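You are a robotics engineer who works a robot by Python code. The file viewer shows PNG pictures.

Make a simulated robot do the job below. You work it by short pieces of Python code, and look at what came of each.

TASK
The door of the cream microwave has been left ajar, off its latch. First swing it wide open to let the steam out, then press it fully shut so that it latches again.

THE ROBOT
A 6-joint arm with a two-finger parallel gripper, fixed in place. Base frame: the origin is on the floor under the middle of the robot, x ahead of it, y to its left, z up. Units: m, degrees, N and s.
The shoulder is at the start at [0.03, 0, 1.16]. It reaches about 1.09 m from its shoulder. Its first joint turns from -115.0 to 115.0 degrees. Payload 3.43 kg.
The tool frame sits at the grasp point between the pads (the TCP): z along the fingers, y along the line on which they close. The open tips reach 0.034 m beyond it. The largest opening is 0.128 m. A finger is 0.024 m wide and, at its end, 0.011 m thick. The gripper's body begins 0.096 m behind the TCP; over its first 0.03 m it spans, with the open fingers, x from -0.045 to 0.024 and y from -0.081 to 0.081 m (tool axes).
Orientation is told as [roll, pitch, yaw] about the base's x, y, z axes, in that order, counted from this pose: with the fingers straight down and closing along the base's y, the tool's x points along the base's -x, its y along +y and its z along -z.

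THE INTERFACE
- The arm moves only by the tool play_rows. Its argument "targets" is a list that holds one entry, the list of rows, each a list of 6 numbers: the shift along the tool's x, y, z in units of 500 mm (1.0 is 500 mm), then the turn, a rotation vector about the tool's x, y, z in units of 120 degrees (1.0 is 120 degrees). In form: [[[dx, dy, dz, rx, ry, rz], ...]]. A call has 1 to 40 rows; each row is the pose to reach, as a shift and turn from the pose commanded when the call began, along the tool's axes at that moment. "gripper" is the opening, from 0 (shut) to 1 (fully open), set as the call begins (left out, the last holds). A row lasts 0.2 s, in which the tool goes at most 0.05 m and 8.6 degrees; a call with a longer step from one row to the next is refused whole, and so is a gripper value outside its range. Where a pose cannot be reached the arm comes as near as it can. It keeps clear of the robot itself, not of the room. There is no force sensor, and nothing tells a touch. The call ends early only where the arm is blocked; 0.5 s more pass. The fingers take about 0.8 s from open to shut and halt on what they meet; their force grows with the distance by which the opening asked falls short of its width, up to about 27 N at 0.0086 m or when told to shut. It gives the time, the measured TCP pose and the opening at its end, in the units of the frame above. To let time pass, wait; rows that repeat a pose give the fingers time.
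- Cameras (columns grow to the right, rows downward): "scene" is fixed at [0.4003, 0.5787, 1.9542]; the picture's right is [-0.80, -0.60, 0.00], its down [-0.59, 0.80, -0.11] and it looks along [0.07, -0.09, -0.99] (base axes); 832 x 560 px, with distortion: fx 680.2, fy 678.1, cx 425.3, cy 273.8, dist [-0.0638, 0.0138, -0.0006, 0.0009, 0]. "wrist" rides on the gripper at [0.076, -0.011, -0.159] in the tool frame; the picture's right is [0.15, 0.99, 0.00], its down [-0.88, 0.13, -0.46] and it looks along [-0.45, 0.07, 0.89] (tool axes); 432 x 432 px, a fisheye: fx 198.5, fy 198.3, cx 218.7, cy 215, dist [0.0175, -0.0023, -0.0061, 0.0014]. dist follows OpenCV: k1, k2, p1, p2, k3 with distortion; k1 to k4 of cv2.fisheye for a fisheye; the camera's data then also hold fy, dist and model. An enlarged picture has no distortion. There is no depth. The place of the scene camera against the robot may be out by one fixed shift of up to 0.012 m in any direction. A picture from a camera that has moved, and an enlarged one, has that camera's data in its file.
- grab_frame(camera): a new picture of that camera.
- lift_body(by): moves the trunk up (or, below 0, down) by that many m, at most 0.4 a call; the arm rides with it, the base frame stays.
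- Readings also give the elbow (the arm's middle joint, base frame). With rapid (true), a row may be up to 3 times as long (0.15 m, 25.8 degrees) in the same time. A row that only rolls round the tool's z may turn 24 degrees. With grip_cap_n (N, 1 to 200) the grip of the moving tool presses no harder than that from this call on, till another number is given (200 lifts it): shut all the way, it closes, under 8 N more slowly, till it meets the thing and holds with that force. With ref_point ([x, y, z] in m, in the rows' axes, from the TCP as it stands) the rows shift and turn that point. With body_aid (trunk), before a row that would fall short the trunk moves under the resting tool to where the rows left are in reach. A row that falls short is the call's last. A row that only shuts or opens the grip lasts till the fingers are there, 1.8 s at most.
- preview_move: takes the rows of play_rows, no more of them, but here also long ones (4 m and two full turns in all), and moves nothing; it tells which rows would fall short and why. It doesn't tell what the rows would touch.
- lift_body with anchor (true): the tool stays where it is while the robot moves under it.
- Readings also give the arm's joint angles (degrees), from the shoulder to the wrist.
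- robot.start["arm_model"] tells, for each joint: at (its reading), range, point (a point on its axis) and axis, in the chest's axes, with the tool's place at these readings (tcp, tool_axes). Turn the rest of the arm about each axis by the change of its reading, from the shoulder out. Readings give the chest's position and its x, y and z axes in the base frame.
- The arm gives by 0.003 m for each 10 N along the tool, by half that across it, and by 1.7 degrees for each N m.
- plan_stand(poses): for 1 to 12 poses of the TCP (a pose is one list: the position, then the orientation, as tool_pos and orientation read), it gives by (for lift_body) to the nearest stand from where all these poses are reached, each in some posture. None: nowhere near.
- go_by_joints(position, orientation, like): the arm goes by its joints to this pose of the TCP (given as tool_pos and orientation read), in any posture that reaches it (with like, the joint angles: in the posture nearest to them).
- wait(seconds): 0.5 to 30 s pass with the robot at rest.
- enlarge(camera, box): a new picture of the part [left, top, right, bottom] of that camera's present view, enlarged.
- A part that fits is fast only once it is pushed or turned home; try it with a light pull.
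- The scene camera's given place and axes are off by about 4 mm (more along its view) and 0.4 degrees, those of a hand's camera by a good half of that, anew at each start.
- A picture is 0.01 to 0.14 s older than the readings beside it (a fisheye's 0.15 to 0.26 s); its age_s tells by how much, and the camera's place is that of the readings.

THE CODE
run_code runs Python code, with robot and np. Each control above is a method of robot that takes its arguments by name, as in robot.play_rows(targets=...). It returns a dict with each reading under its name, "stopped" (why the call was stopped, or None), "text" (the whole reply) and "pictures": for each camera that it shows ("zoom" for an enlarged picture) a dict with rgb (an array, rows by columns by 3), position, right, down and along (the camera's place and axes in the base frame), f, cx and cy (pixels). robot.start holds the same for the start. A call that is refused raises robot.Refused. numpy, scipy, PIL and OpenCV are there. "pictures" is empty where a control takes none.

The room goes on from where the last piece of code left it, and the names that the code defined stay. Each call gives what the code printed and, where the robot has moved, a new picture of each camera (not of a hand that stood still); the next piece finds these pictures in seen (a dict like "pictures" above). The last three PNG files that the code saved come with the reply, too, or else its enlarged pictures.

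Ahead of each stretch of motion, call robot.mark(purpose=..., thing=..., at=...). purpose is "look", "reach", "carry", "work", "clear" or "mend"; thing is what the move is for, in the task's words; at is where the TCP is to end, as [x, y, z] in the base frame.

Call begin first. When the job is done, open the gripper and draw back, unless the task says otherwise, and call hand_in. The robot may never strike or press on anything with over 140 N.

Request:
begin()

```text
The code runs in /workdir/runs/start0.
time: 0.0
tool_pos: [0.1711, 0.3533, 1.2712]
orientation: [0.0, -0.1, 0.0]
opening: 0.1277
joint angles: [-68.1, -10.6, 0.0, 114.0, 0.0, 76.6, 68.1]
elbow: [0.0154, -0.0333, 1.577]
trunk travel left (down, up): [-0.675, 0.115]
chest position: [0.0301, 0.0006, 1.1607]
chest axes: [[1.0, 0.0004, 0.0], [-0.0004, 1.0, -0.0001], [0.0, 0.0001, 1.0]]
at 0 s; pictures: scene, wrist
```

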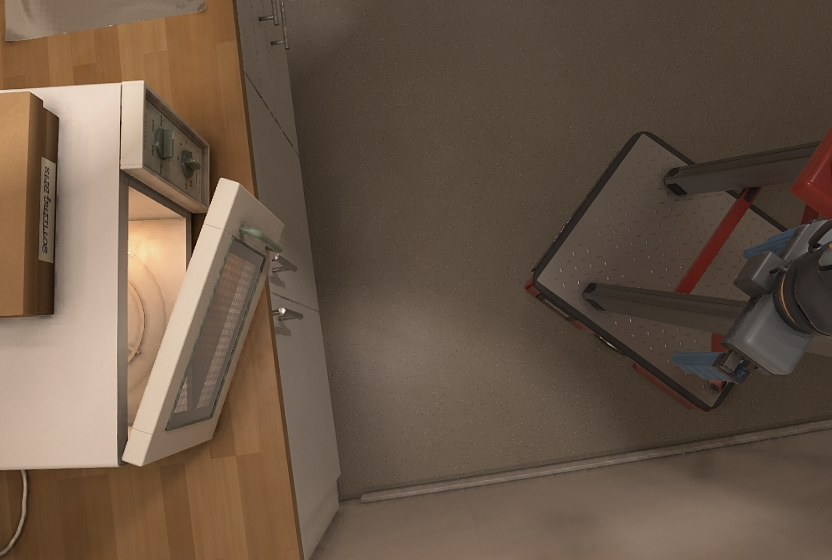

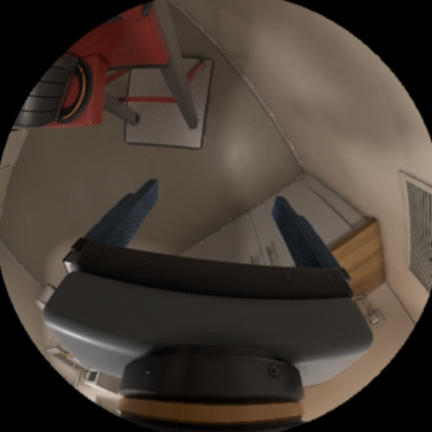

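```python
import json
s=robot.start
for k,v in s.items():
    if k!='pictures': print(k, v)
for c,p in s['pictures'].items():
    print(c,{k:v for k,v in p.items() if k!='rgb'})
z=robot.enlarge(camera='scene', box=[100,150,340,480])
print({k:v for k,v in z['pictures']['zoom'].items() if k!='rgb'}, z['pictures']['zoom']['rgb'].shape)
z2=robot.enlarge(camera='scene', box=[190,170,320,300])
z3=robot.enlarge(camera='scene', box=[100,60,260,220])
```

```text
stopped None
text time: 0.0
tool_pos: [0.1711, 0.3533, 1.2712]
orientation: [0.0, -0.1, 0.0]
opening: 0.1277
joint angles: [-68.1, -10.6, 0.0, 114.0, 0.0, 76.6, 68.1]
elbow: [0.0154, -0.0333, 1.577]
trunk travel left (down, up): [-0.675, 0.115]
chest position: [0.0301, 0.0006, 1.1607]
chest axes: [[1.0, 0.0004, 0.0], [-0.0004, 1.0, -0.0001], [0.0, 0.0001, 1.0]]
time 0.0
tool_pos [0.1711, 0.3533, 1.2712]
orientation [0.0, -0.1, 0.0]
opening 0.1277
joint angles [-68.1, -10.6, 0.0, 114.0, 0.0, 76.6, 68.1]
elbow [0.0154, -0.0333, 1.577]
trunk travel left (down, up) [-0.675, 0.115]
chest position [0.0301, 0.0006, 1.1607]
chest axes [[1.0, 0.0004, 0.0], [-0.0004, 1.0, -0.0001], [0.0, 0.0001, 1.0]]
arm_model {'at': [-68.13, -10.64, 0.0, 114.04, 0.0, 76.6, 68.1], 'range': [[-112.0, 112.0], [-18.0, 155.0], [0.0, 0.0], [2.0, 147.0], [-164.0, 164.0], [-115.0, 115.0], [-172.0, 172.0]], 'point': [[0.0, -0.0001, -0.0999], [0.0, -0.0001, 0.0001], [-0.0086, -0.0217, 0.1239], [-0.0138, -0.0346, 0.4204], [0.0384, 0.0956, 0.4292], [0.142, 0.3534, 0.363], [0.142, 0.3534, 0.293]], 'axis': [[0.0, 0.0001, -1.0], [-0.928, 0.3726, 0.0], [0.0, 0.0, 0.0], [-0.928, 0.3726, 0.0], [0.3624, 0.9027, -0.2318], [-0.928, 0.3726, 0.0], [0.0, 0.0, -1.0]], 'slides': [False, False, False, False, False, False, False], 'tcp': [0.142, 0.3534, 0.112], 'tool_axes':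 [[-1.0, -0.0004, 0.0], [-0.0004, 1.0, 0.0], [0.0, 0.0, -1.0]]}
scene {'position': array([0.4003, 0.5787, 1.9542]), 'right': array([-0.802 , -0.5973,  0.    ]), 'down': array([-0.5934,  0.7968, -0.1141]), 'along': array([ 0.0682, -0.0915, -0.9935]), 'f': 680.2, 'cx': 425.3, 'cy': 273.8, 'fy': 678.1, 'dist': array([-0.0638,  0.0138, -0.0006,  0.0009,  0.    ]), 'model': 'radial', 'age_s': 0.079}
wrist {'position': array([0.0955, 0.3424, 1.4314]), 'right': array([-1.484e-01,  9.889e-01,  2.000e-04]), 'down': array([0.8801, 0.1319, 0.4562]), 'along': array([ 0.451 ,  0.0679, -0.8899]), 'f': 198.5, 'cx': 218.7, 'cy': 215.0, 'fy': 198.3, 'dist': array([ 0.0175, -0.0023, -0.0061,  0.0014]), 'model': 'fisheye', 'age_s': 0.175}
{'position': array([0.4003, 0.5787, 1.9542]), 'right': array([-0.802 , -0.5973,  0.    ]), 'down': array([-0.5934,  0.7968, -0.1141]), 'along': array([ 0.0682, -0.0915, -0.9935]), 'f': 1134.6, 'cx': 737.6, 'cy': 210.5, 'age_s': 0.079} (563, 832, 3)
at 0 s; pictures: 002_zoom.png, 003_zoom.png, 004_zoom.png
```

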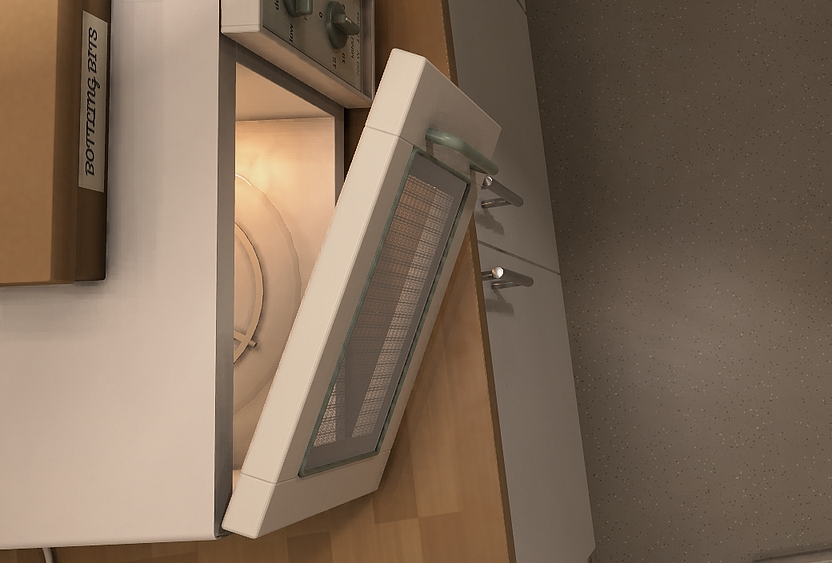

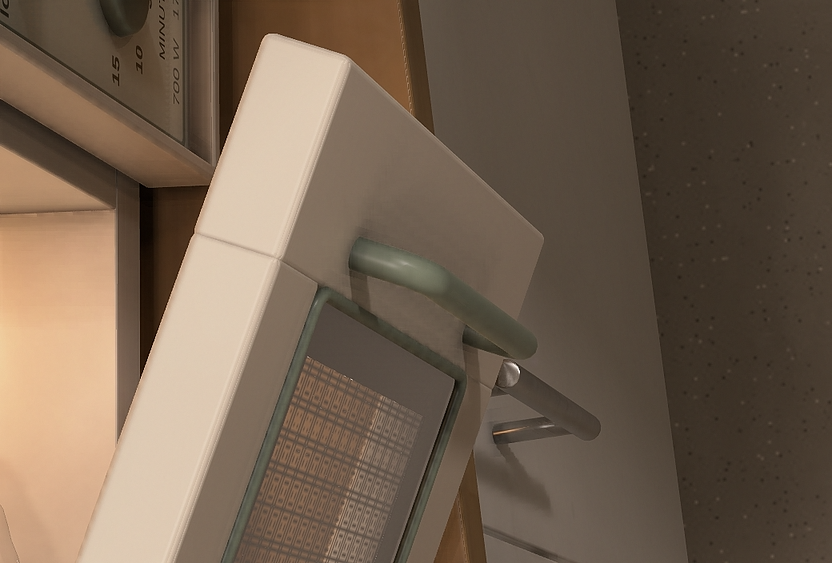

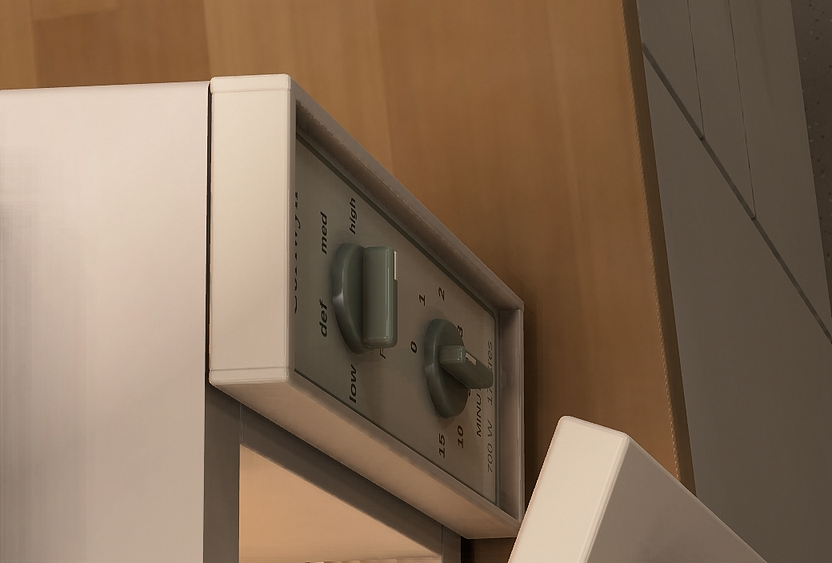

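```python
import cv2
from PIL import Image
S0=s['pictures']['scene']; W0=s['pictures']['wrist']
Z1=z['pictures']['zoom'];Z2=z2['pictures']['zoom'];Z3=z3['pictures']['zoom']
def ray(p,u,v):
    f=p['f']; fy=p.get('fy',f)
    K=np.array([[f,0,p['cx']],[0,fy,p['cy']],[0,0,1.]])
    pt=np.array([[[u,v]]],float)
    m=p.get('model')
    if m=='fisheye':
        xd=(u-p['cx'])/f; yd=(v-p['cy'])/fy; td=np.hypot(xd,yd); k=p['dist']; th=td
        for _ in range(30):
            g=th*(1+k[0]*th**2+k[1]*th**4+k[2]*th**6+k[3]*th**8)-td
            dg=1+3*k[0]*th**2+5*k[1]*th**4+7*k[2]*th**6+9*k[3]*th**8
            th-=g/dg
        d=np.array([xd/td*np.sin(th),yd/td*np.sin(th),np.cos(th)])
    elif m=='radial':
        x,y=cv2.undistortPoints(pt,K,np.array(p['dist'],float))[0,0]; d=np.array([x,y,1])
    else:
        d=np.array([(u-p['cx'])/f,(v-p['cy'])/fy,1])
    w=d[0]*np.array(p['right'])+d[1]*np.array(p['down'])+d[2]*np.array(p['along'])
    return np.array(p['position']), w/np.linalg.norm(w)
def atz(p,u,v,zz):
    o,d=ray(p,u,v); return o+d*(zz-o[2])/d[2]
def proj(p,X):
    X=np.array(X,float)-p['position']; c=np.array([X@p['right'],X@p['down'],X@p['along']])
    f=p['f']; fy=p.get('fy',f); m=p.get('model')
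    if m=='fisheye':
        r=np.hypot(c[0],c[1]); th=np.arctan2(r,c[2]); k=p['dist']
        td=th*(1+k[0]*th**2+k[1]*th**4+k[2]*th**6+k[3]*th**8)
        return np.array([p['cx']+f*td*c[0]/r,p['cy']+fy*td*c[1]/r])
    x,y=c[0]/c[2],c[1]/c[2]
    if m=='radial':
        k1,k2,p1,p2,k3=p['dist']; r2=x*x+y*y; g=1+k1*r2+k2*r2*r2+k3*r2**3
        x,y=x*g+2*p1*x*y+p2*(r2+2*x*x), y*g+p1*(r2+2*y*y)+2*p2*x*y
    return np.array([p['cx']+f*x,p['cy']+fy*y])
def tri(*rs):
    A=np.zeros((3,3));b=np.zeros(3)
    for o,d in rs:
        M=np.eye(3)-np.outer(d,d);A+=M;b+=M@o
    X=np.linalg.solve(A,b)
    return X,[float(np.linalg.norm(np.cross(X-o,d))) for o,d in rs]
np.set_printoptions(precision=4,suppress=True)
Image.fromarray(W0['rgb']).resize((1296,1296),Image.LANCZOS).save('w0.png')
Image.fromarray(S0['rgb']).resize((1664,1120),Image.LANCZOS).save('s0.png')
z4=robot.enlarge(camera='wrist', box=[240,150,410,320]); Z4=z4['pictures']['zoom']
Image.fromarray(Z4['rgb']).save('z4.png')
print({k:v for k,v in Z4.items() if k!='rgb'})
```

```text
{'position': array([0.0955, 0.3424, 1.4314]), 'right': array([-0.1484,  0.9889,  0.0002]), 'down': array([0.8801, 0.1319, 0.4562]), 'along': array([ 0.451 ,  0.0679, -0.8899]), 'f': 275.8, 'cx': -29.9, 'cy': 159.3, 'age_s': 0.175}
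at 0 s; pictures: w0.png, s0.png, z4.png
```

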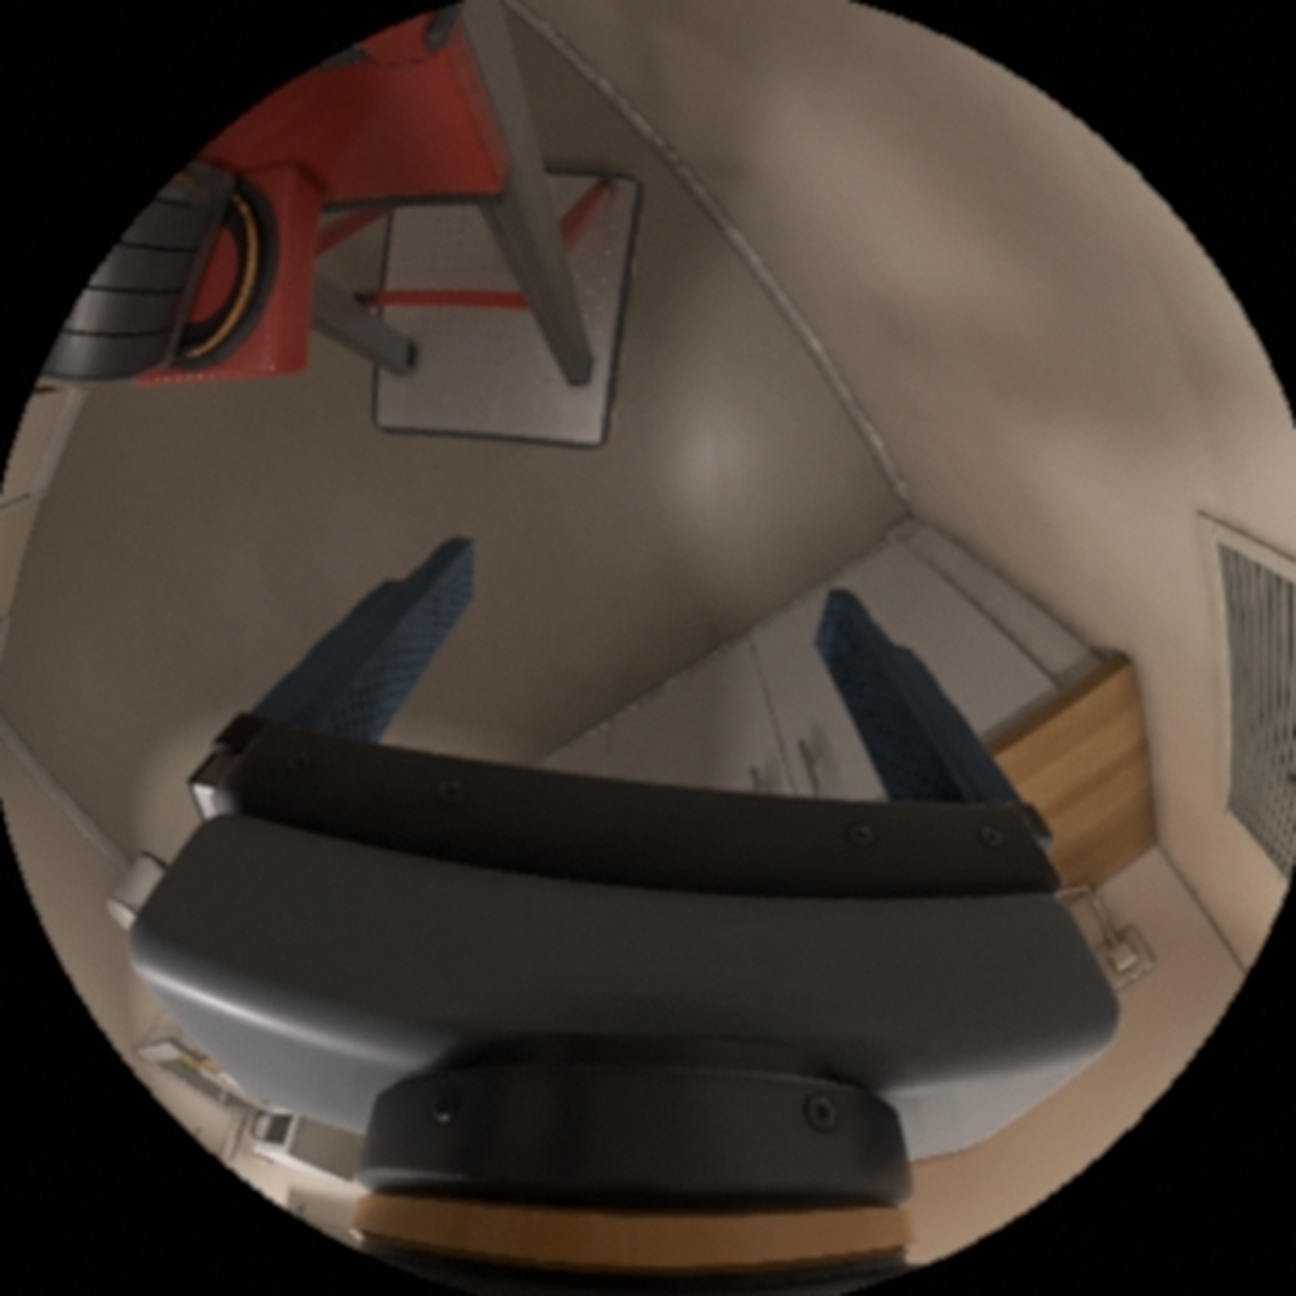

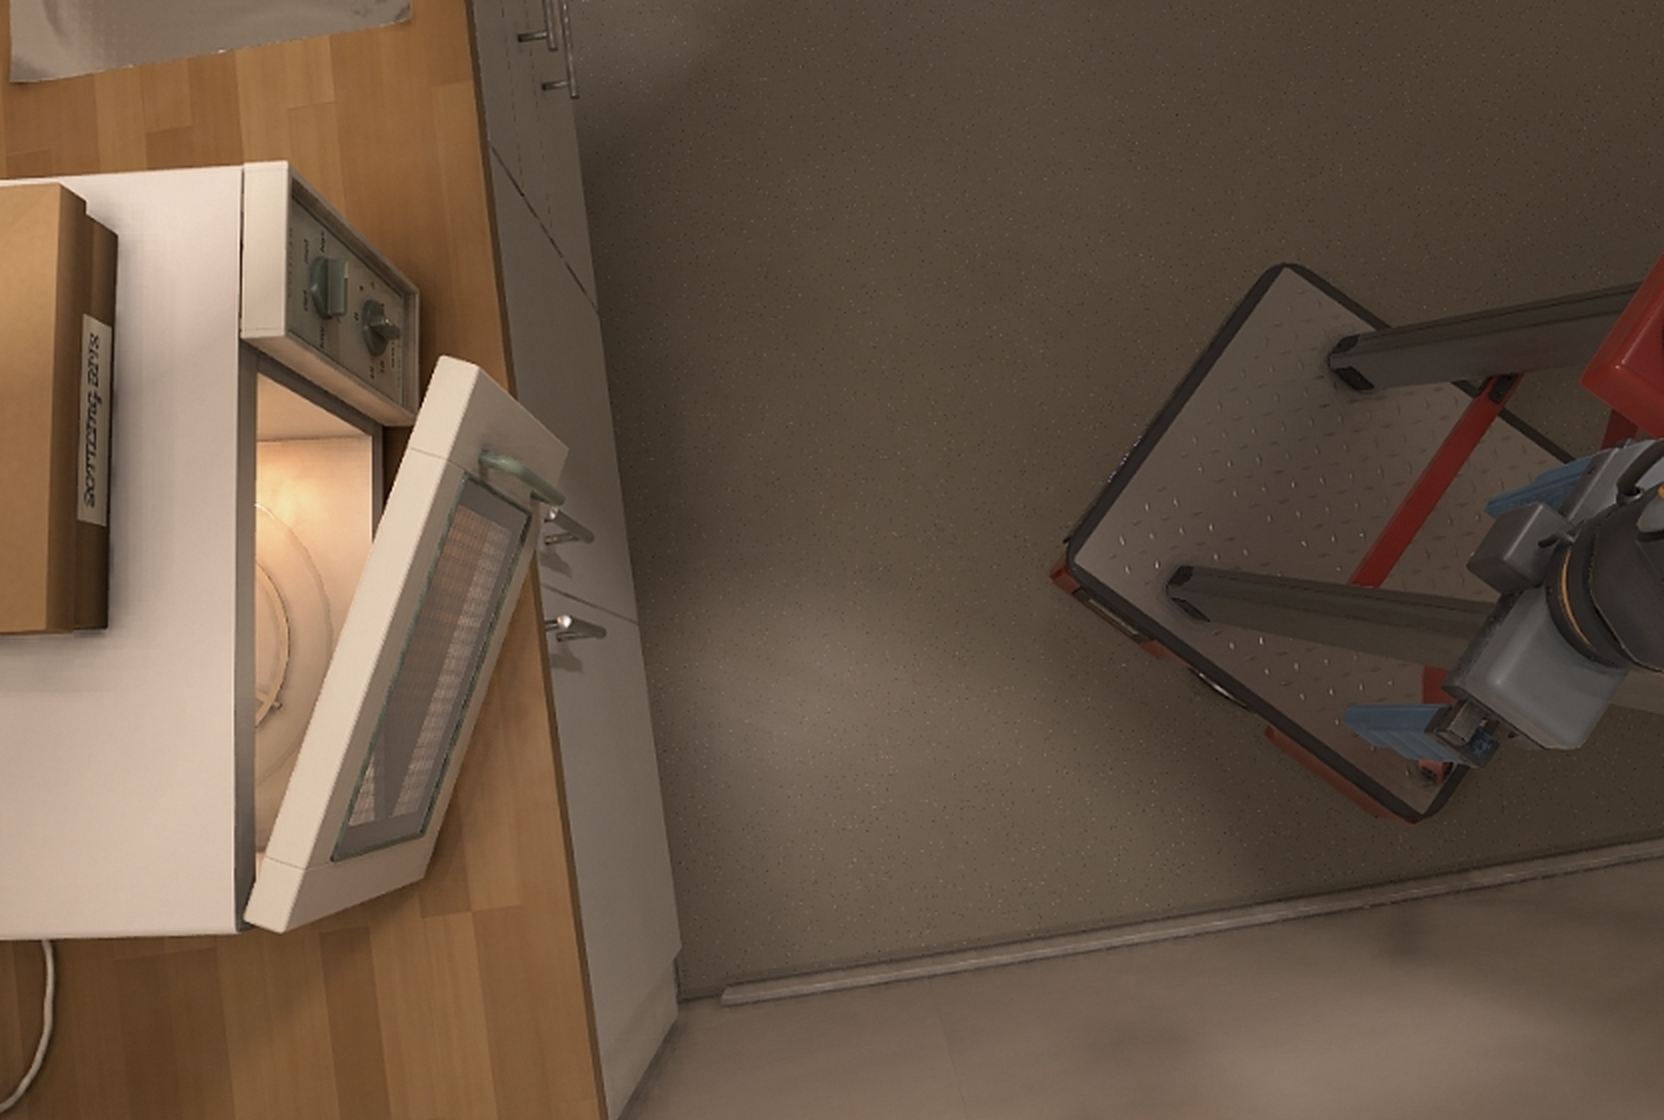

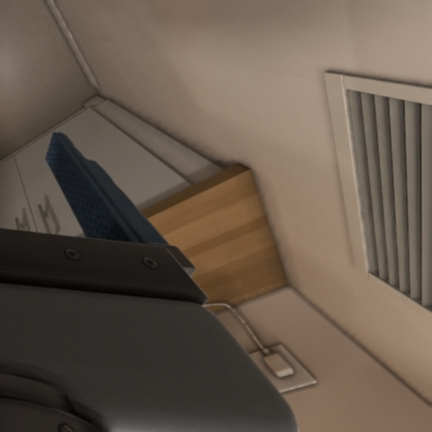

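```python
def plane(p,a,b):
    o,d1=ray(p,*a);_,d2=ray(p,*b);n=np.cross(d1,d2);return o,n/np.linalg.norm(n)
def hit(r,pl):
    o,d=r;q,n=pl;return o+d*((q-o)@n)/(d@n)
pl=plane(S0,(233,0),(299,559))
print('counter corner',hit(ray(Z4,251,170),pl), hit(ray(Z4,147,218),pl))
print('wall',atz(S0,362,501,0),atz(S0,831,427,0), atz(S0,340,499,0))
print('wall wrist', atz(Z4,101,95,0), atz(Z4,50,0,0))
print('cab handle', tri(ray(S0,282.5,311),ray(W0,269.5,261)))
for h in (0.85,0.9,0.95):
    print(h,'edge',atz(S0,233,0,h),atz(S0,299,559,h))
    # panel: bottom front corners vs. top
    b1=atz(Z3,523,303,h); b2=atz(Z3,521,535,h)
    for b,(u,v) in ((b1,(290,76)),(b2,(288,379))):
        o,d=ray(Z3,u,v); t=((b-o)[:2]@d[:2])/(d[:2]@d[:2]); print('  ',b,o+t*d)
```

```text
counter corner [0.3021 1.0107 0.8919] [0.4692 0.8449 0.886 ]
wall [0.2924 1.0215 0.    ] [-0.6708  0.0583  0.    ] [0.3452 1.0543 0.    ]
wall wrist [0.3475 1.0702 0.    ] [-0.029   0.6877  0.    ]
cab handle (array([0.6525, 0.671 , 0.7321]), [0.00401400713309645, 0.00401400713309642])
0.85 edge [1.0322 0.2913 0.85  ] [0.3645 0.9613 0.85  ]
   [0.8989 0.5188 0.85  ] [0.8987 0.5177 1.1244]
   [0.8274 0.6094 0.85  ] [0.8275 0.6075 1.1213]
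0.9 edge [1.0036 0.3043 0.9   ] [0.3661 0.944  0.9   ]
   [0.8763 0.5215 0.9   ] [0.8762 0.5205 1.1619]
   [0.8081 0.608  0.9   ] [0.8082 0.6062 1.159 ]
0.95 edge [0.975  0.3173 0.95  ] [0.3677 0.9267 0.95  ]
   [0.8537 0.5243 0.95  ] [0.8536 0.5232 1.1995]
   [0.7887 0.6066 0.95  ] [0.7889 0.6049 1.1968]
at 0 s; pictures: none, as the robot has not moved
```

```python
z5=robot.enlarge(camera='scene', box=[105,400,235,480]); Z5=z5['pictures']['zoom']
for H in (1.16,1.17):
    print('H',H)
    P={'panel_FR':(Z3,290,76),'panel_FL':(Z3,289,381),'panel_BR':(Z3,211,78),'panel_BL':(Z3,210,383),
       'door_free_out':(Z2,351,58),'door_free_in':(Z2,268,32),'door_h_out':(Z1,256,539),'door_h_in':(Z1,221,528),'body_h':(Z1,214,540)}
    Q={k:atz(*v,H) for k,v in P.items()}
    for k in Q: print(k,Q[k])
    dd=Q['door_free_out']-Q['door_h_out'];print('door',np.linalg.norm(dd),np.degrees(np.arctan2(dd[1],dd[0])))
    dd=Q['panel_BR']-Q['body_h'];print('body',np.linalg.norm(dd),np.degrees(np.arctan2(dd[1],dd[0])))
    dd=Q['door_free_out']-Q['door_h_out'];u=dd/np.linalg.norm(dd);n=np.array([u[1],-u[0],0])
    print('n',n)
    pl=(Q['door_free_out'],n)
    for nm,px in (('bot corner',(544,237)),('handle top root',(357,255)),('handle bot root',(468,335))):
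        X=hit(ray(Z2,*px),pl);print(nm,X,(X-Q['door_free_out'])@u)
    X=hit(ray(Z2,357,255),pl); pl2=(X,u)
    for px in ((437,281),(522,345)):
        Y=hit(ray(Z2,*px),pl2);print('bar',Y,(Y-X)@n)
```

```text
H 1.16
panel_FR [0.8773 0.5203 1.16  ]
panel_FL [0.807  0.6065 1.16  ]
panel_BR [0.8994 0.5377 1.16  ]
panel_BL [0.8287 0.6235 1.16  ]
door_free_out [0.6992 0.5506 1.16  ]
door_free_in [0.7224 0.5586 1.16  ]
door_h_out [0.5835 0.8825 1.16  ]
door_h_in [0.6073 0.8912 1.16  ]
body_h [0.6061 0.9002 1.16  ]
door 0.3515647080906287 -70.784562718256
body 0.46630289871751546 -51.02185570312539
n [-0.9443 -0.3291  0.    ]
bot corner [0.6989 0.5516 0.8982] -0.0011218670427091458
handle top root [0.684  0.5944 1.0973] -0.04638609062035098
handle bot root [0.6834 0.5961 0.9525] -0.04818688976586575
bar [0.6608 0.5863 1.0944] 0.02449236130232377
bar [0.6644 0.5876 0.959 ] 0.020684374529895324
H 1.17
panel_FR [0.8713 0.5211 1.17  ]
panel_FL [0.8018 0.6061 1.17  ]
panel_BR [0.8931 0.5382 1.17  ]
panel_BL [0.8233 0.623  1.17  ]
door_free_out [0.6955 0.5509 1.17  ]
door_free_in [0.7184 0.5588 1.17  ]
door_h_out [0.5812 0.8787 1.17  ]
door_h_in [0.6047 0.8872 1.17  ]
body_h [0.6035 0.8961 1.17  ]
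door 0.34713805601192516 -70.78456271825601
body 0.46043154517032947 -51.02185570312539
n [-0.9443 -0.3291  0.    ]
bot corner [0.6951 0.552  0.9115] -0.001107741292989928
handle top root [0.6804 0.5942 1.1081] -0.045802030048450335
handle bot root [0.6798 0.5958 0.9651] -0.04758015481540143
bar [0.6575 0.5862 1.1052] 0.024183970956034157
bar [0.6611 0.5874 0.9715] 0.02042393163730039
at 0 s; pictures: 006_zoom.png
```

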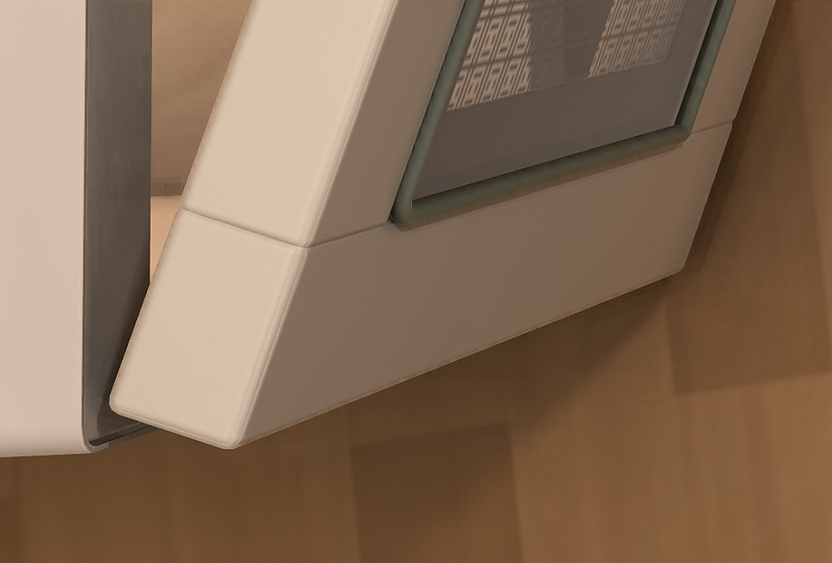

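```python
from scipy.spatial.transform import Rotation as Rot, Slerp
R0=np.array([[-1,0,0],[0,1,0],[0,0,-1.]]).T
def Rap(az,p):
    a,p=np.radians([az,p]); z=np.array([np.cos(p)*np.cos(a),np.cos(p)*np.sin(a),-np.sin(p)]); y=np.array([-np.sin(a),np.cos(a),0])
    return np.c_[np.cross(y,z),y,z]
def Rori(o): return Rot.from_euler('xyz',o,degrees=True).as_matrix()@R0
def ori(R): return Rot.from_matrix(R@R0.T).as_euler('xyz',degrees=True)
TIP=0.034
def pose_tip(t,az,p):
    R=Rap(az,p); return np.array(t,float)-TIP*R[:,2],R
cmd=[np.array(s['tool_pos']),Rori([0,0,0])]
def rows_of(poses,base=None):
    p0,Rb=base or cmd
    return [list(map(float,np.r_[Rb.T@(p-p0)/0.5, np.degrees(Rot.from_matrix(Rb.T@R).as_rotvec())/120])) for p,R in poses]
def steps(poses):
    a=[tuple(cmd)]+list(poses)
    return max(np.linalg.norm(a[i+1][0]-a[i][0]) for i in range(len(poses))), max(np.degrees(Rot.from_matrix(a[i][1].T@a[i+1][1]).magnitude()) for i in range(len(poses)))
def play(poses,**kw):
    r=robot.play_rows(targets=[rows_of(poses)],**kw)
    if r['stopped'] is None: cmd[0],cmd[1]=poses[-1][0].copy(),poses[-1][1].copy()
    print(r['text']); print('cmd',cmd[0],ori(cmd[1]),'err',np.array(r['tool_pos'])-cmd[0])
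    return r
def ease(n,a=0.25):
    t=np.linspace(0,1,2001); v=np.minimum(1,np.minimum(t/a,(1-t)/a)); v=np.sin(v*np.pi/2)**2+0.08
    c=np.r_[0,np.cumsum((v[1:]+v[:-1])/2)]; return np.interp(np.arange(1,n+1)/n,t,c/c[-1])
def line(pa,pb,n):
    sl=Slerp([0,1],Rot.from_matrix([pa[1],pb[1]]))
    return [(pa[0]+(pb[0]-pa[0])*t,sl(min(t,1)).as_matrix()) for t in ease(n)]
# arm model for joint checks
am=s['arm_model']; chest=np.array(s['chest position'])
def fk(q):
    R=np.eye(3);t=np.zeros(3)
    for i in range(7):
        ax=np.array(am['axis'][i])
        if np.linalg.norm(ax)<0.5: continue
        Ri=Rot.from_rotvec(ax/np.linalg.norm(ax)*np.radians(q[i]-am['at'][i])).as_matrix(); pt=np.array(am['point'][i])
        t=t+R@(pt-Ri@pt); R=R@Ri
    return chest+R@np.array(am['tcp'])+t, R@np.array(am['tool_axes']).T
from scipy.optimize import least_squares
def ik(p,R,q0):
    idx=[0,1,3,4,5,6]
    def f(x):
        q=np.zeros(7);q[idx]=x;a,B=fk(q);return np.r_[a-p,0.3*Rot.from_matrix(B@R.T).as_rotvec()]
    r=least_squares(f,np.array(q0)[idx]);q=np.zeros(7);q[idx]=r.x;return q,np.linalg.norm(r.fun)
q=np.array(s['joint angles'])
keys=[pose_tip([0.68,0.47,1.245],65,50),pose_tip([0.753,0.602,1.125],70,50),pose_tip([0.52,0.57,1.125],62,55),pose_tip([0.31,0.70,1.125],52,58),pose_tip([0.28,0.78,1.13],50,58),pose_tip([0.55,0.55,1.13],45,50),pose_tip([0.78,0.65,1.135],39,40)]
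for k in keys:
    q,e=ik(*k,q);print(np.round(q,1),round(e,4))
P1=line(cmd,keys[0],17);print(steps(P1))
print(robot.preview_move(targets=[rows_of(P1+keys[1:])])['text'])
```

```text
[-27.9  27.3   0.   75.3  31.4  48.1 -52.2] 0.0
[-33.   54.7   0.   44.5  29.8  51.  -49.8] 0.0
[-45.8  23.7   0.   95.6  19.8  28.1 -31. ] 0.0
[-72.2  25.4   0.   91.8 -19.1  33.9  33.4] 0.0
[-77.   34.9   0.   75.9 -21.   42.1  39.3] 0.0
[-47.1  21.9   0.   99.9  -4.3  18.2   5.7] 0.0
[-41.4  52.3   0.   52.5  -4.4  25.4   5.5] 0.0
(np.float64(0.03895743249165084), np.float64(5.7524801489820625))
every row is in reach
at 0 s; pictures: scene, wrist
```

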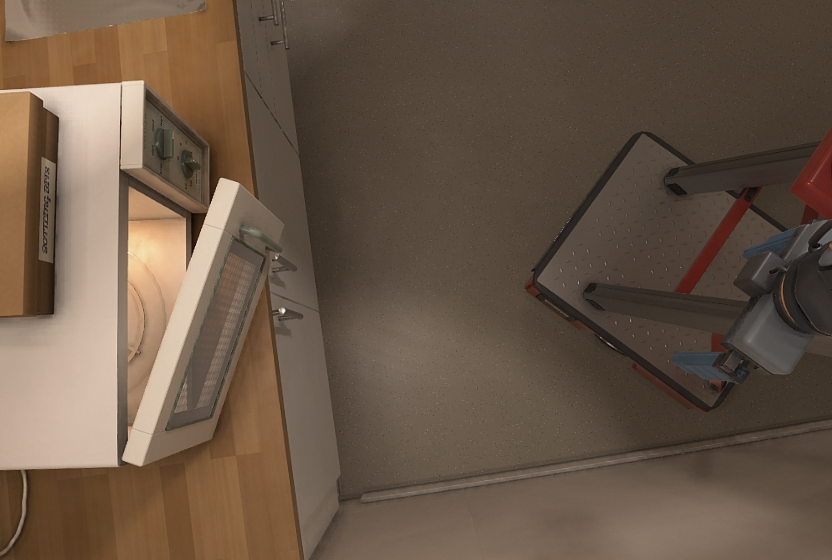

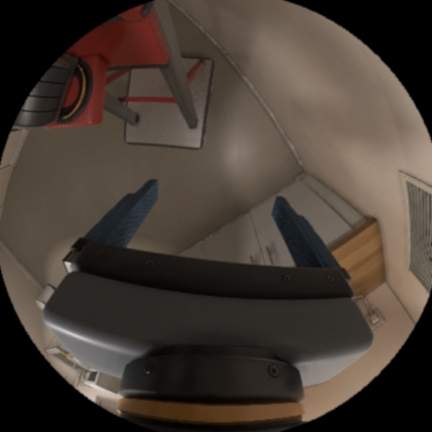

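```python
pre=pose_tip([0.722,0.520,1.228],68,50)
P1=line(cmd,pre,17);print(steps(P1))
robot.mark(purpose='reach',thing='microwave door',at=[float(x) for x in pre[0]])
r=play(P1,gripper=0)
```

```text
(np.float64(0.04304566876020277), np.float64(5.943780035821591))
time: 3.8
tool_pos: [0.7147, 0.501, 1.2543]
orientation: [0.0, -39.8, 68.1]
opening: 0.0
joint angles: [-29.4, 38.8, 0.0, 58.6, 29.7, 53.6, -50.4]
elbow: [0.2884, 0.1479, 1.4643]
joints allow a turn about the tool's z of: [220.0, -120.0]
trunk travel left (down, up): [-0.675, 0.115]
chest position: [0.0302, 0.0006, 1.1608]
chest axes: [[1.0, 0.0, 0.0], [0.0, 1.0, -0.0001], [0.0, 0.0001, 1.0]]
cmd [0.7138 0.4997 1.254 ] [  0. -40.  68.] err [0.0009 0.0013 0.0003]
at 4 s; pictures: scene, wrist
```

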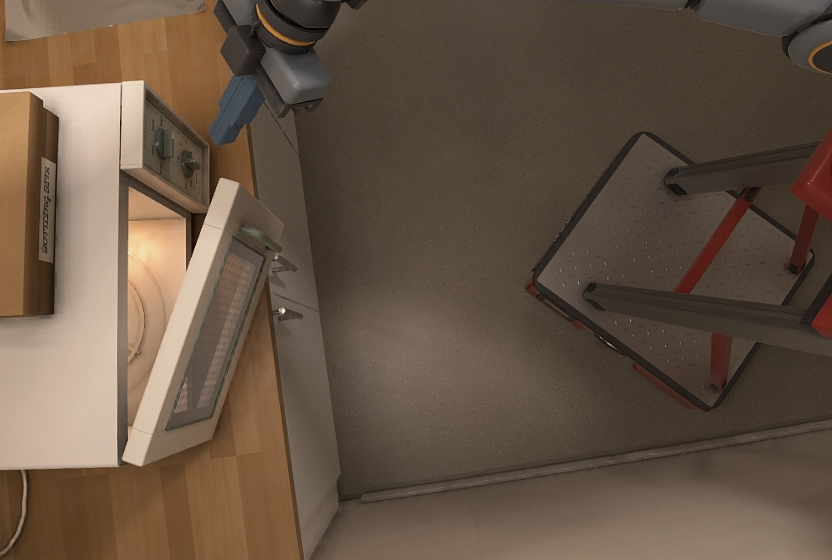

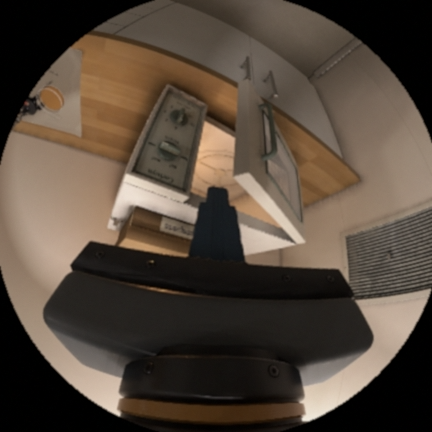

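```python
W1=robot.grab_frame(camera='wrist')['pictures']['wrist']; S1=seen['scene']
A1=robot.enlarge(camera='wrist', box=[205,130,315,255])['pictures']['zoom']
A2=robot.enlarge(camera='wrist', box=[110,70,260,220])['pictures']['zoom']
A3=robot.enlarge(camera='scene', box=[180,70,300,190])['pictures']['zoom']
for n,A in (('a1',A1),('a2',A2)):
    Image.fromarray(A['rgb']).resize((864,864),Image.BICUBIC).save(n+'.png'); print(A['rgb'].shape)
im=A3['rgb'].copy()
tip=np.array(r['tool_pos'])+TIP*Rori(r['orientation'])[:,2]
Rm=Rori(r['orientation'])
for sx in(-1,1):
    for sy in (-1,1):
        u=proj(A3,tip+sx*0.012*Rm[:,0]+sy*0.011*Rm[:,1]);cv2.circle(im,tuple(int(round(x)) for x in u),3,(255,0,0),-1)
Image.fromarray(im).save('a3.png')
```

```text
(432, 432, 3)
(432, 432, 3)
at 4 s; pictures: a1.png, a2.png, a3.png
```

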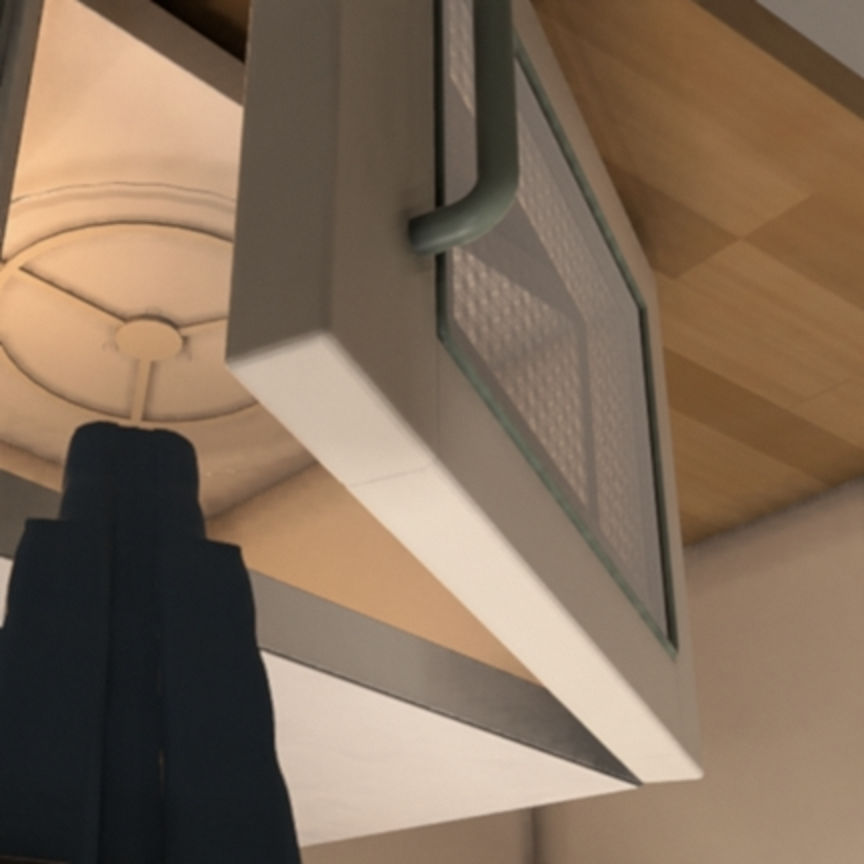

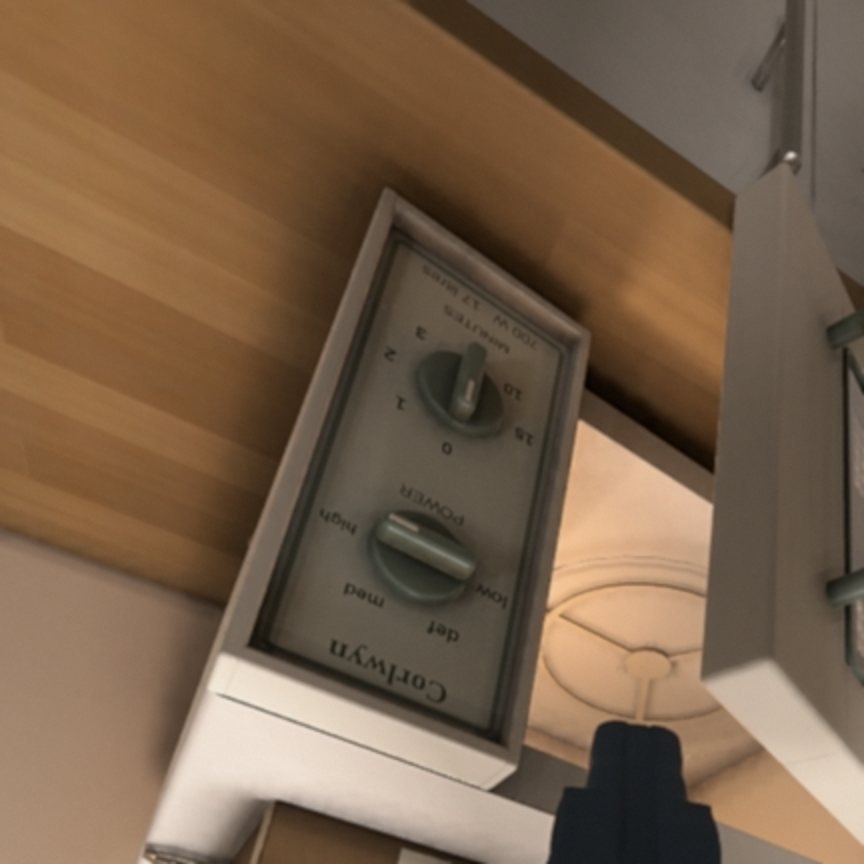

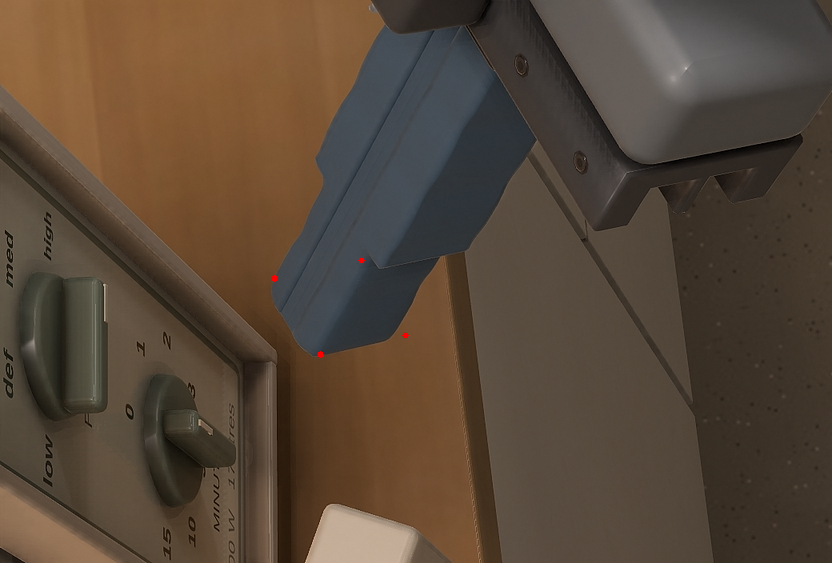

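```python
def w(A,u,v): return ray(A,(u+0.5)/2-0.5,(v+0.5)/2-0.5)
M={'free_out':(ray(Z2,351,58),w(A1,329,331)),'free_in':(ray(Z2,267,31),w(A1,225,362)),
 'h_out':(ray(Z5,235,449),w(A1,704,777)),
 'handle_root':(ray(Z2,356,255),w(A1,415,236)),
 'panel_FR':(ray(Z3,291,75),w(A2,221,650)),'panel_FL':(ray(Z3,289,381),w(A2,517,766)),
 'panel_bR':(ray(Z3,524,303),w(A2,387,187)),'panel_bL':(ray(Z3,521,536),w(A2,591,333)),
 'door_bot':(ray(Z2,544,237),w(A2,786,163)),'win_top':(ray(Z2,324,289),w(A1,444,340))}
T={}
for k,v in M.items():
    T[k],e=tri(*v);print(k,T[k],np.round(e,4))
```

```text
free_out [0.6936 0.5513 1.1776] [0.0009 0.0009]
free_in [0.7167 0.559  1.1777] [0.001 0.001]
h_out [0.5798 0.8759 1.1773] [0.0001 0.0001]
handle_root [0.6787 0.5945 1.1183] [0.0015 0.0015]
panel_FR [0.8667 0.5207 1.1795] [0.0011 0.0011]
panel_FL [0.7989 0.6056 1.1785] [0.0013 0.0013]
panel_bR [0.8674 0.5223 0.9258] [0.0029 0.0029]
panel_bL [0.8012 0.6079 0.9216] [0.0017 0.0017]
door_bot [0.6949 0.553  0.9205] [0.0024 0.0024]
win_top [0.6722 0.6071 1.1416] [0.0015 0.0015]
at 4 s; pictures: none, as the robot has not moved
```

```python
pm=np.array(r['tool_pos'])
for px in ((379,267),(317,160),(533,140),(393,28)):
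    X=hit(ray(A3,*px),(pm-0.012*Rm[:,0],Rm[:,0]));print('finger pt',Rm.T@(X-pm))
HG=np.array([0.580,0.876]);A0=-51.2;L=0.344;TH=0.0245;ZT=1.178
def dn(th):
    a=np.radians(A0-th);return np.array([np.cos(a),np.sin(a)]),np.array([np.sin(a),-np.cos(a)])
def dpt(th,rr,nn,zz):
    d,n=dn(th);return np.r_[HG+rr*d+nn*n,zz]
FP=[]
for zz in np.arange(0.034,-0.096,-0.002):
    hy=0.011+(0.034-zz)*0.04 if zz>0.003 else 0.020+(0.003-zz)*0.08
    for a in np.linspace(-1,1,9):
        FP+= [[0.012*a,hy,zz],[0.012*a,-hy,zz],[0.012,hy*a,zz],[-0.012,hy*a,zz]]
for a in np.linspace(-1,1,17):
    for zz in (-0.096,-0.11,-0.126): FP+=[[0.024,0.081*a,zz],[-0.045,0.081*a,zz]]
for a in (-1,1):
    for b in (-1,1):
        for c in (-1,1): FP.append([0.076+0.025*a,-0.011+0.025*b,-0.159+0.025*c])
FP=np.array(FP)
def boxd(pose,th,lo,hi):
    X=pose[0]+FP@pose[1].T;d,n=dn(th);Y=np.c_[(X[:,:2]-HG)@d,(X[:,:2]-HG)@n,X[:,2]]
    g=np.maximum(np.array(lo)-Y,Y-np.array(hi));return (np.linalg.norm(np.maximum(g,0),axis=1)+np.minimum(g.max(1),0)).min()
door=lambda p,th:boxd(p,th,[0,-TH,0.92],[L,0,ZT])
handle=lambda p,th:boxd(p,th,[0.291,0,0.97],[0.305,0.032,1.125])
panel=lambda p:boxd(p,0,[L+0.002,-0.03,0.92],[0.46,0,ZT])
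body=lambda p:boxd(p,0,[0,-0.35,0.92],[0.46,-0.027,ZT])
def touch(th,rr,zz,az,pi,side):
    for nn in np.arange(0.10,0,-0.0005):
        n_=nn if side>0 else -TH-nn
        p=pose_tip(dpt(th,rr,n_,zz),az,pi)
        if door(p,th)<=0: return n_
for th,az,pi in ((19.5,70,50),(40,67,52),(60,63,54),(86,57,57),(100,54,58)):
    n_=touch(th,0.312,1.143,az,pi,-1);print(th,n_,dpt(th,0.312,n_,1.143))
```

```text
finger pt [-0.012   0.0129 -0.0047]
finger pt [-0.012  -0.0163 -0.0053]
finger pt [-0.012   0.0302 -0.0757]
finger pt [-0.012  -0.0151 -0.0546]
19.5 -0.06899999999999995 [0.7482 0.6043 1.143 ]
40 -0.05999999999999995 [0.6335 0.5628 1.143 ]
60 -0.04849999999999994 [0.5124 0.5676 1.143 ]
86 -0.04199999999999993 [0.3796 0.6332 1.143 ]
100 -0.03949999999999993 [0.3256 0.6911 1.143 ]
at 4 s; pictures: none, as the robot has not moved
```

```python
FP2=[]
for zz in np.arange(0.034,-0.096,-0.002):
    hy=0.0105+(0.034-zz)*0.04 if zz>-0.004 else 0.017+(-0.004-zz)*0.085
    for a in np.linspace(-1,1,9):
        FP2+= [[0.012*a,hy,zz],[0.012*a,-hy,zz],[0.012,hy*a,zz],[-0.012,hy*a,zz]]
FP=np.r_[np.array(FP2),FP[FP[:,2]<=-0.096]]
from scipy.interpolate import CubicSpline, PchipInterpolator
def path(way,ts,n,a=0.15):
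    way=np.array(way,float);cs=PchipInterpolator(ts,way)
    return [cs(t) for t in ts[0]+(ts[-1]-ts[0])*ease(n,a)]
def topose(v): return pose_tip(v[:3],v[3],v[4])
azo=lambda th:np.interp(th,[19.5,60,100],[70,63,54]); pio=lambda th:np.interp(th,[19.5,100],[50,58])
def wp_open(th,off=0):
    n_=touch(th,0.312,1.143,azo(th),pio(th),-1);return np.r_[dpt(th,0.312,n_-off,1.143),azo(th),pio(th)]
way=[[0.722,0.520,1.228,68,50],[0.745,0.568,1.182,69,50],wp_open(19.5,0.008)]+[wp_open(t) for t in (24,32,42,53,64,75,86)]
ts=[0,2.2,5,7,9,11,13.2,15.4,17.6,19.8]
V=path(way,ts,25,0.12);P2=[topose(v) for v in V];print(steps(P2))
q=np.array(r['joint angles']);th=19.5
for v,p in zip(V,P2):
    while door(p,th)<0: th+=0.25
    q,e=ik(*p,q);print(np.round(v,3),'door',th,round(door(p,th),3),'panel',round(panel(p),3),np.round(q))
print(robot.preview_move(targets=[rows_of(P2)])['text'])
```

```text
(np.float64(0.02787051878313482), np.float64(1.1159965693350902))
[ 0.724  0.523  1.225 68.068 50.   ] door 19.5 0.053 panel 0.11 [-29.  39.   0.  59.  30.  53. -51.]
[ 0.73   0.535  1.214 68.3   50.   ] door 19.5 0.039 panel 0.094 [-30.  41.   0.  57.  30.  53. -50.]
[ 0.739  0.554  1.196 68.677 50.   ] door 19.5 0.018 panel 0.07 [-31.  45.   0.  52.  30.  53. -50.]
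[ 0.746  0.57   1.18  69.052 50.   ] door 19.5 0.013 panel 0.05 [-32.  48.   0.  49.  29.  53. -49.]
[ 0.75   0.586  1.163 69.466 50.   ] door 19.5 0.009 panel 0.037 [-32.  51.   0.  46.  29.  53. -49.]
[ 0.752  0.6    1.149 69.838 50.   ] door 19.5 0.007 panel 0.031 [-33.  54.   0.  43.  29.  53. -48.]
[ 0.753  0.606  1.143 70.    50.   ] door 19.5 0.006 panel 0.031 [-33.  55.   0.  41.  29.  53. -48.]
[ 0.744  0.602  1.143 69.784 50.124] door 20.0 0.0 panel 0.039 [-33.  53.   0.  46.  29.  51. -49.]
[ 0.726  0.593  1.143 69.334 50.383] door 23.5 0.001 panel 0.058 [-34.  48.   0.  54.  30.  48. -50.]
[ 0.709  0.585  1.143 68.826 50.675] door 26.75 0.001 panel 0.077 [-34.  45.   0.  60.  30.  46. -50.]
[ 0.688  0.577  1.143 68.176 51.049] door 30.25 0.0 panel 0.098 [-35.  41.   0.  66.  31.  43. -51.]
[ 0.665  0.57   1.143 67.473 51.453] door 34.25 0.0 panel 0.123 [-36.  37.   0.  72.  31.  40. -50.]
[ 0.638  0.563  1.143 66.691 51.903] door 38.75 0.0 panel 0.15 [-37.  34.   0.  78.  30.  38. -49.]
[ 0.611  0.561  1.143 65.908 52.354] door 43.25 0.0 panel 0.177 [-38.  31.   0.  83.  29.  35. -47.]
[ 0.584  0.561  1.143 65.149 52.796] door 48.0 0.001 panel 0.204 [-40.  28.   0.  88.  28.  33. -44.]
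[ 0.556  0.561  1.143 64.374 53.239] door 52.25 0.0 panel 0.23 [-42.  25.   0.  92.  26.  31. -41.]
[ 0.53   0.564  1.143 63.558 53.682] door 56.5 0.0 panel 0.256 [-44.  23.   0.  95.  23.  30. -37.]
[ 0.504  0.57   1.143 62.705 54.124] door 61.25 0.001 panel 0.28 [-47.  21.   0.  97.  20.  28. -31.]
[ 0.478  0.578  1.143 61.792 54.567] door 65.5 0.0 panel 0.3 [-49.  20.   0.  99.  16.  27. -24.]
[ 0.454  0.588  1.143 60.792 55.01 ] door 70.0 0.001 panel 0.32 [-52.  19.   0. 100.  11.  27. -17.]
[ 0.431  0.599  1.143 59.768 55.453] door 74.5 0.001 panel 0.339 [-55.  18.   0. 101.   6.  27.  -9.]
[ 0.409  0.612  1.143 58.765 55.895] door 79.0 0.001 panel 0.357 [-58.  18.   0. 100.   1.  27.  -1.]
[ 0.39   0.626  1.143 57.843 56.303] door 83.0 0.0 panel 0.374 [-61.  19.   0. 100.  -3.  28.   5.]
[ 0.379  0.634  1.143 57.305 56.54 ] door 85.5 0.001 panel 0.383 [-62.  19.   0.  99.  -6.  28.   9.]
[ 0.376  0.637  1.143 57.15  56.609] door 86.25 0.001 panel 0.386 [-63.  19.   0.  99.  -6.  29.  10.]
every row is in reach
at 4 s; pictures: scene, wrist
```

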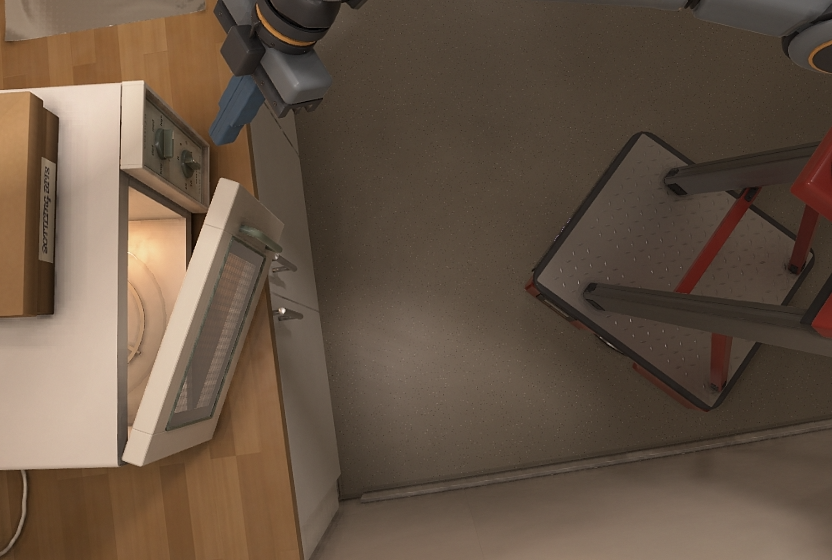

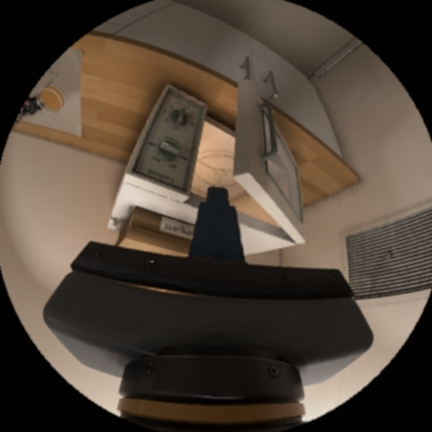

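```python
way_in=[[0.722,0.520,1.228,68,50],[0.745,0.568,1.182,69,50],wp_open(19.5,0.008)]
P=[topose(v) for v in path(way_in,[0,1,1.85],6,0.3)];print(steps(P))
robot.mark(purpose='reach',thing='microwave door',at=[float(x) for x in P[-1][0]])
r=play(P)
B1=robot.enlarge(camera='scene', box=[130,110,310,270])['pictures']['zoom']
```

```text
(np.float64(0.02939038269497409), np.float64(0.4767165338089542))
time: 5.5
tool_pos: [0.7476, 0.5866, 1.1698]
orientation: [-0.3, -39.9, 70.2]
opening: 0.0
joint angles: [-33.3, 55.3, 0.0, 40.7, 28.3, 53.5, -47.6]
elbow: [0.3374, 0.2017, 1.3667]
joints allow a turn about the tool's z of: [220.0, -120.0]
trunk travel left (down, up): [-0.675, 0.115]
chest position: [0.0302, 0.0006, 1.1608]
chest axes: [[1.0, 0.0, 0.0], [0.0, 1.0, 0.0], [0.0, 0.0, 1.0]]
cmd [0.746  0.5856 1.169 ] [  0. -40.  70.] err [0.0016 0.001  0.0008]
at 5 s; pictures: scene, wrist, 018_zoom.png
```

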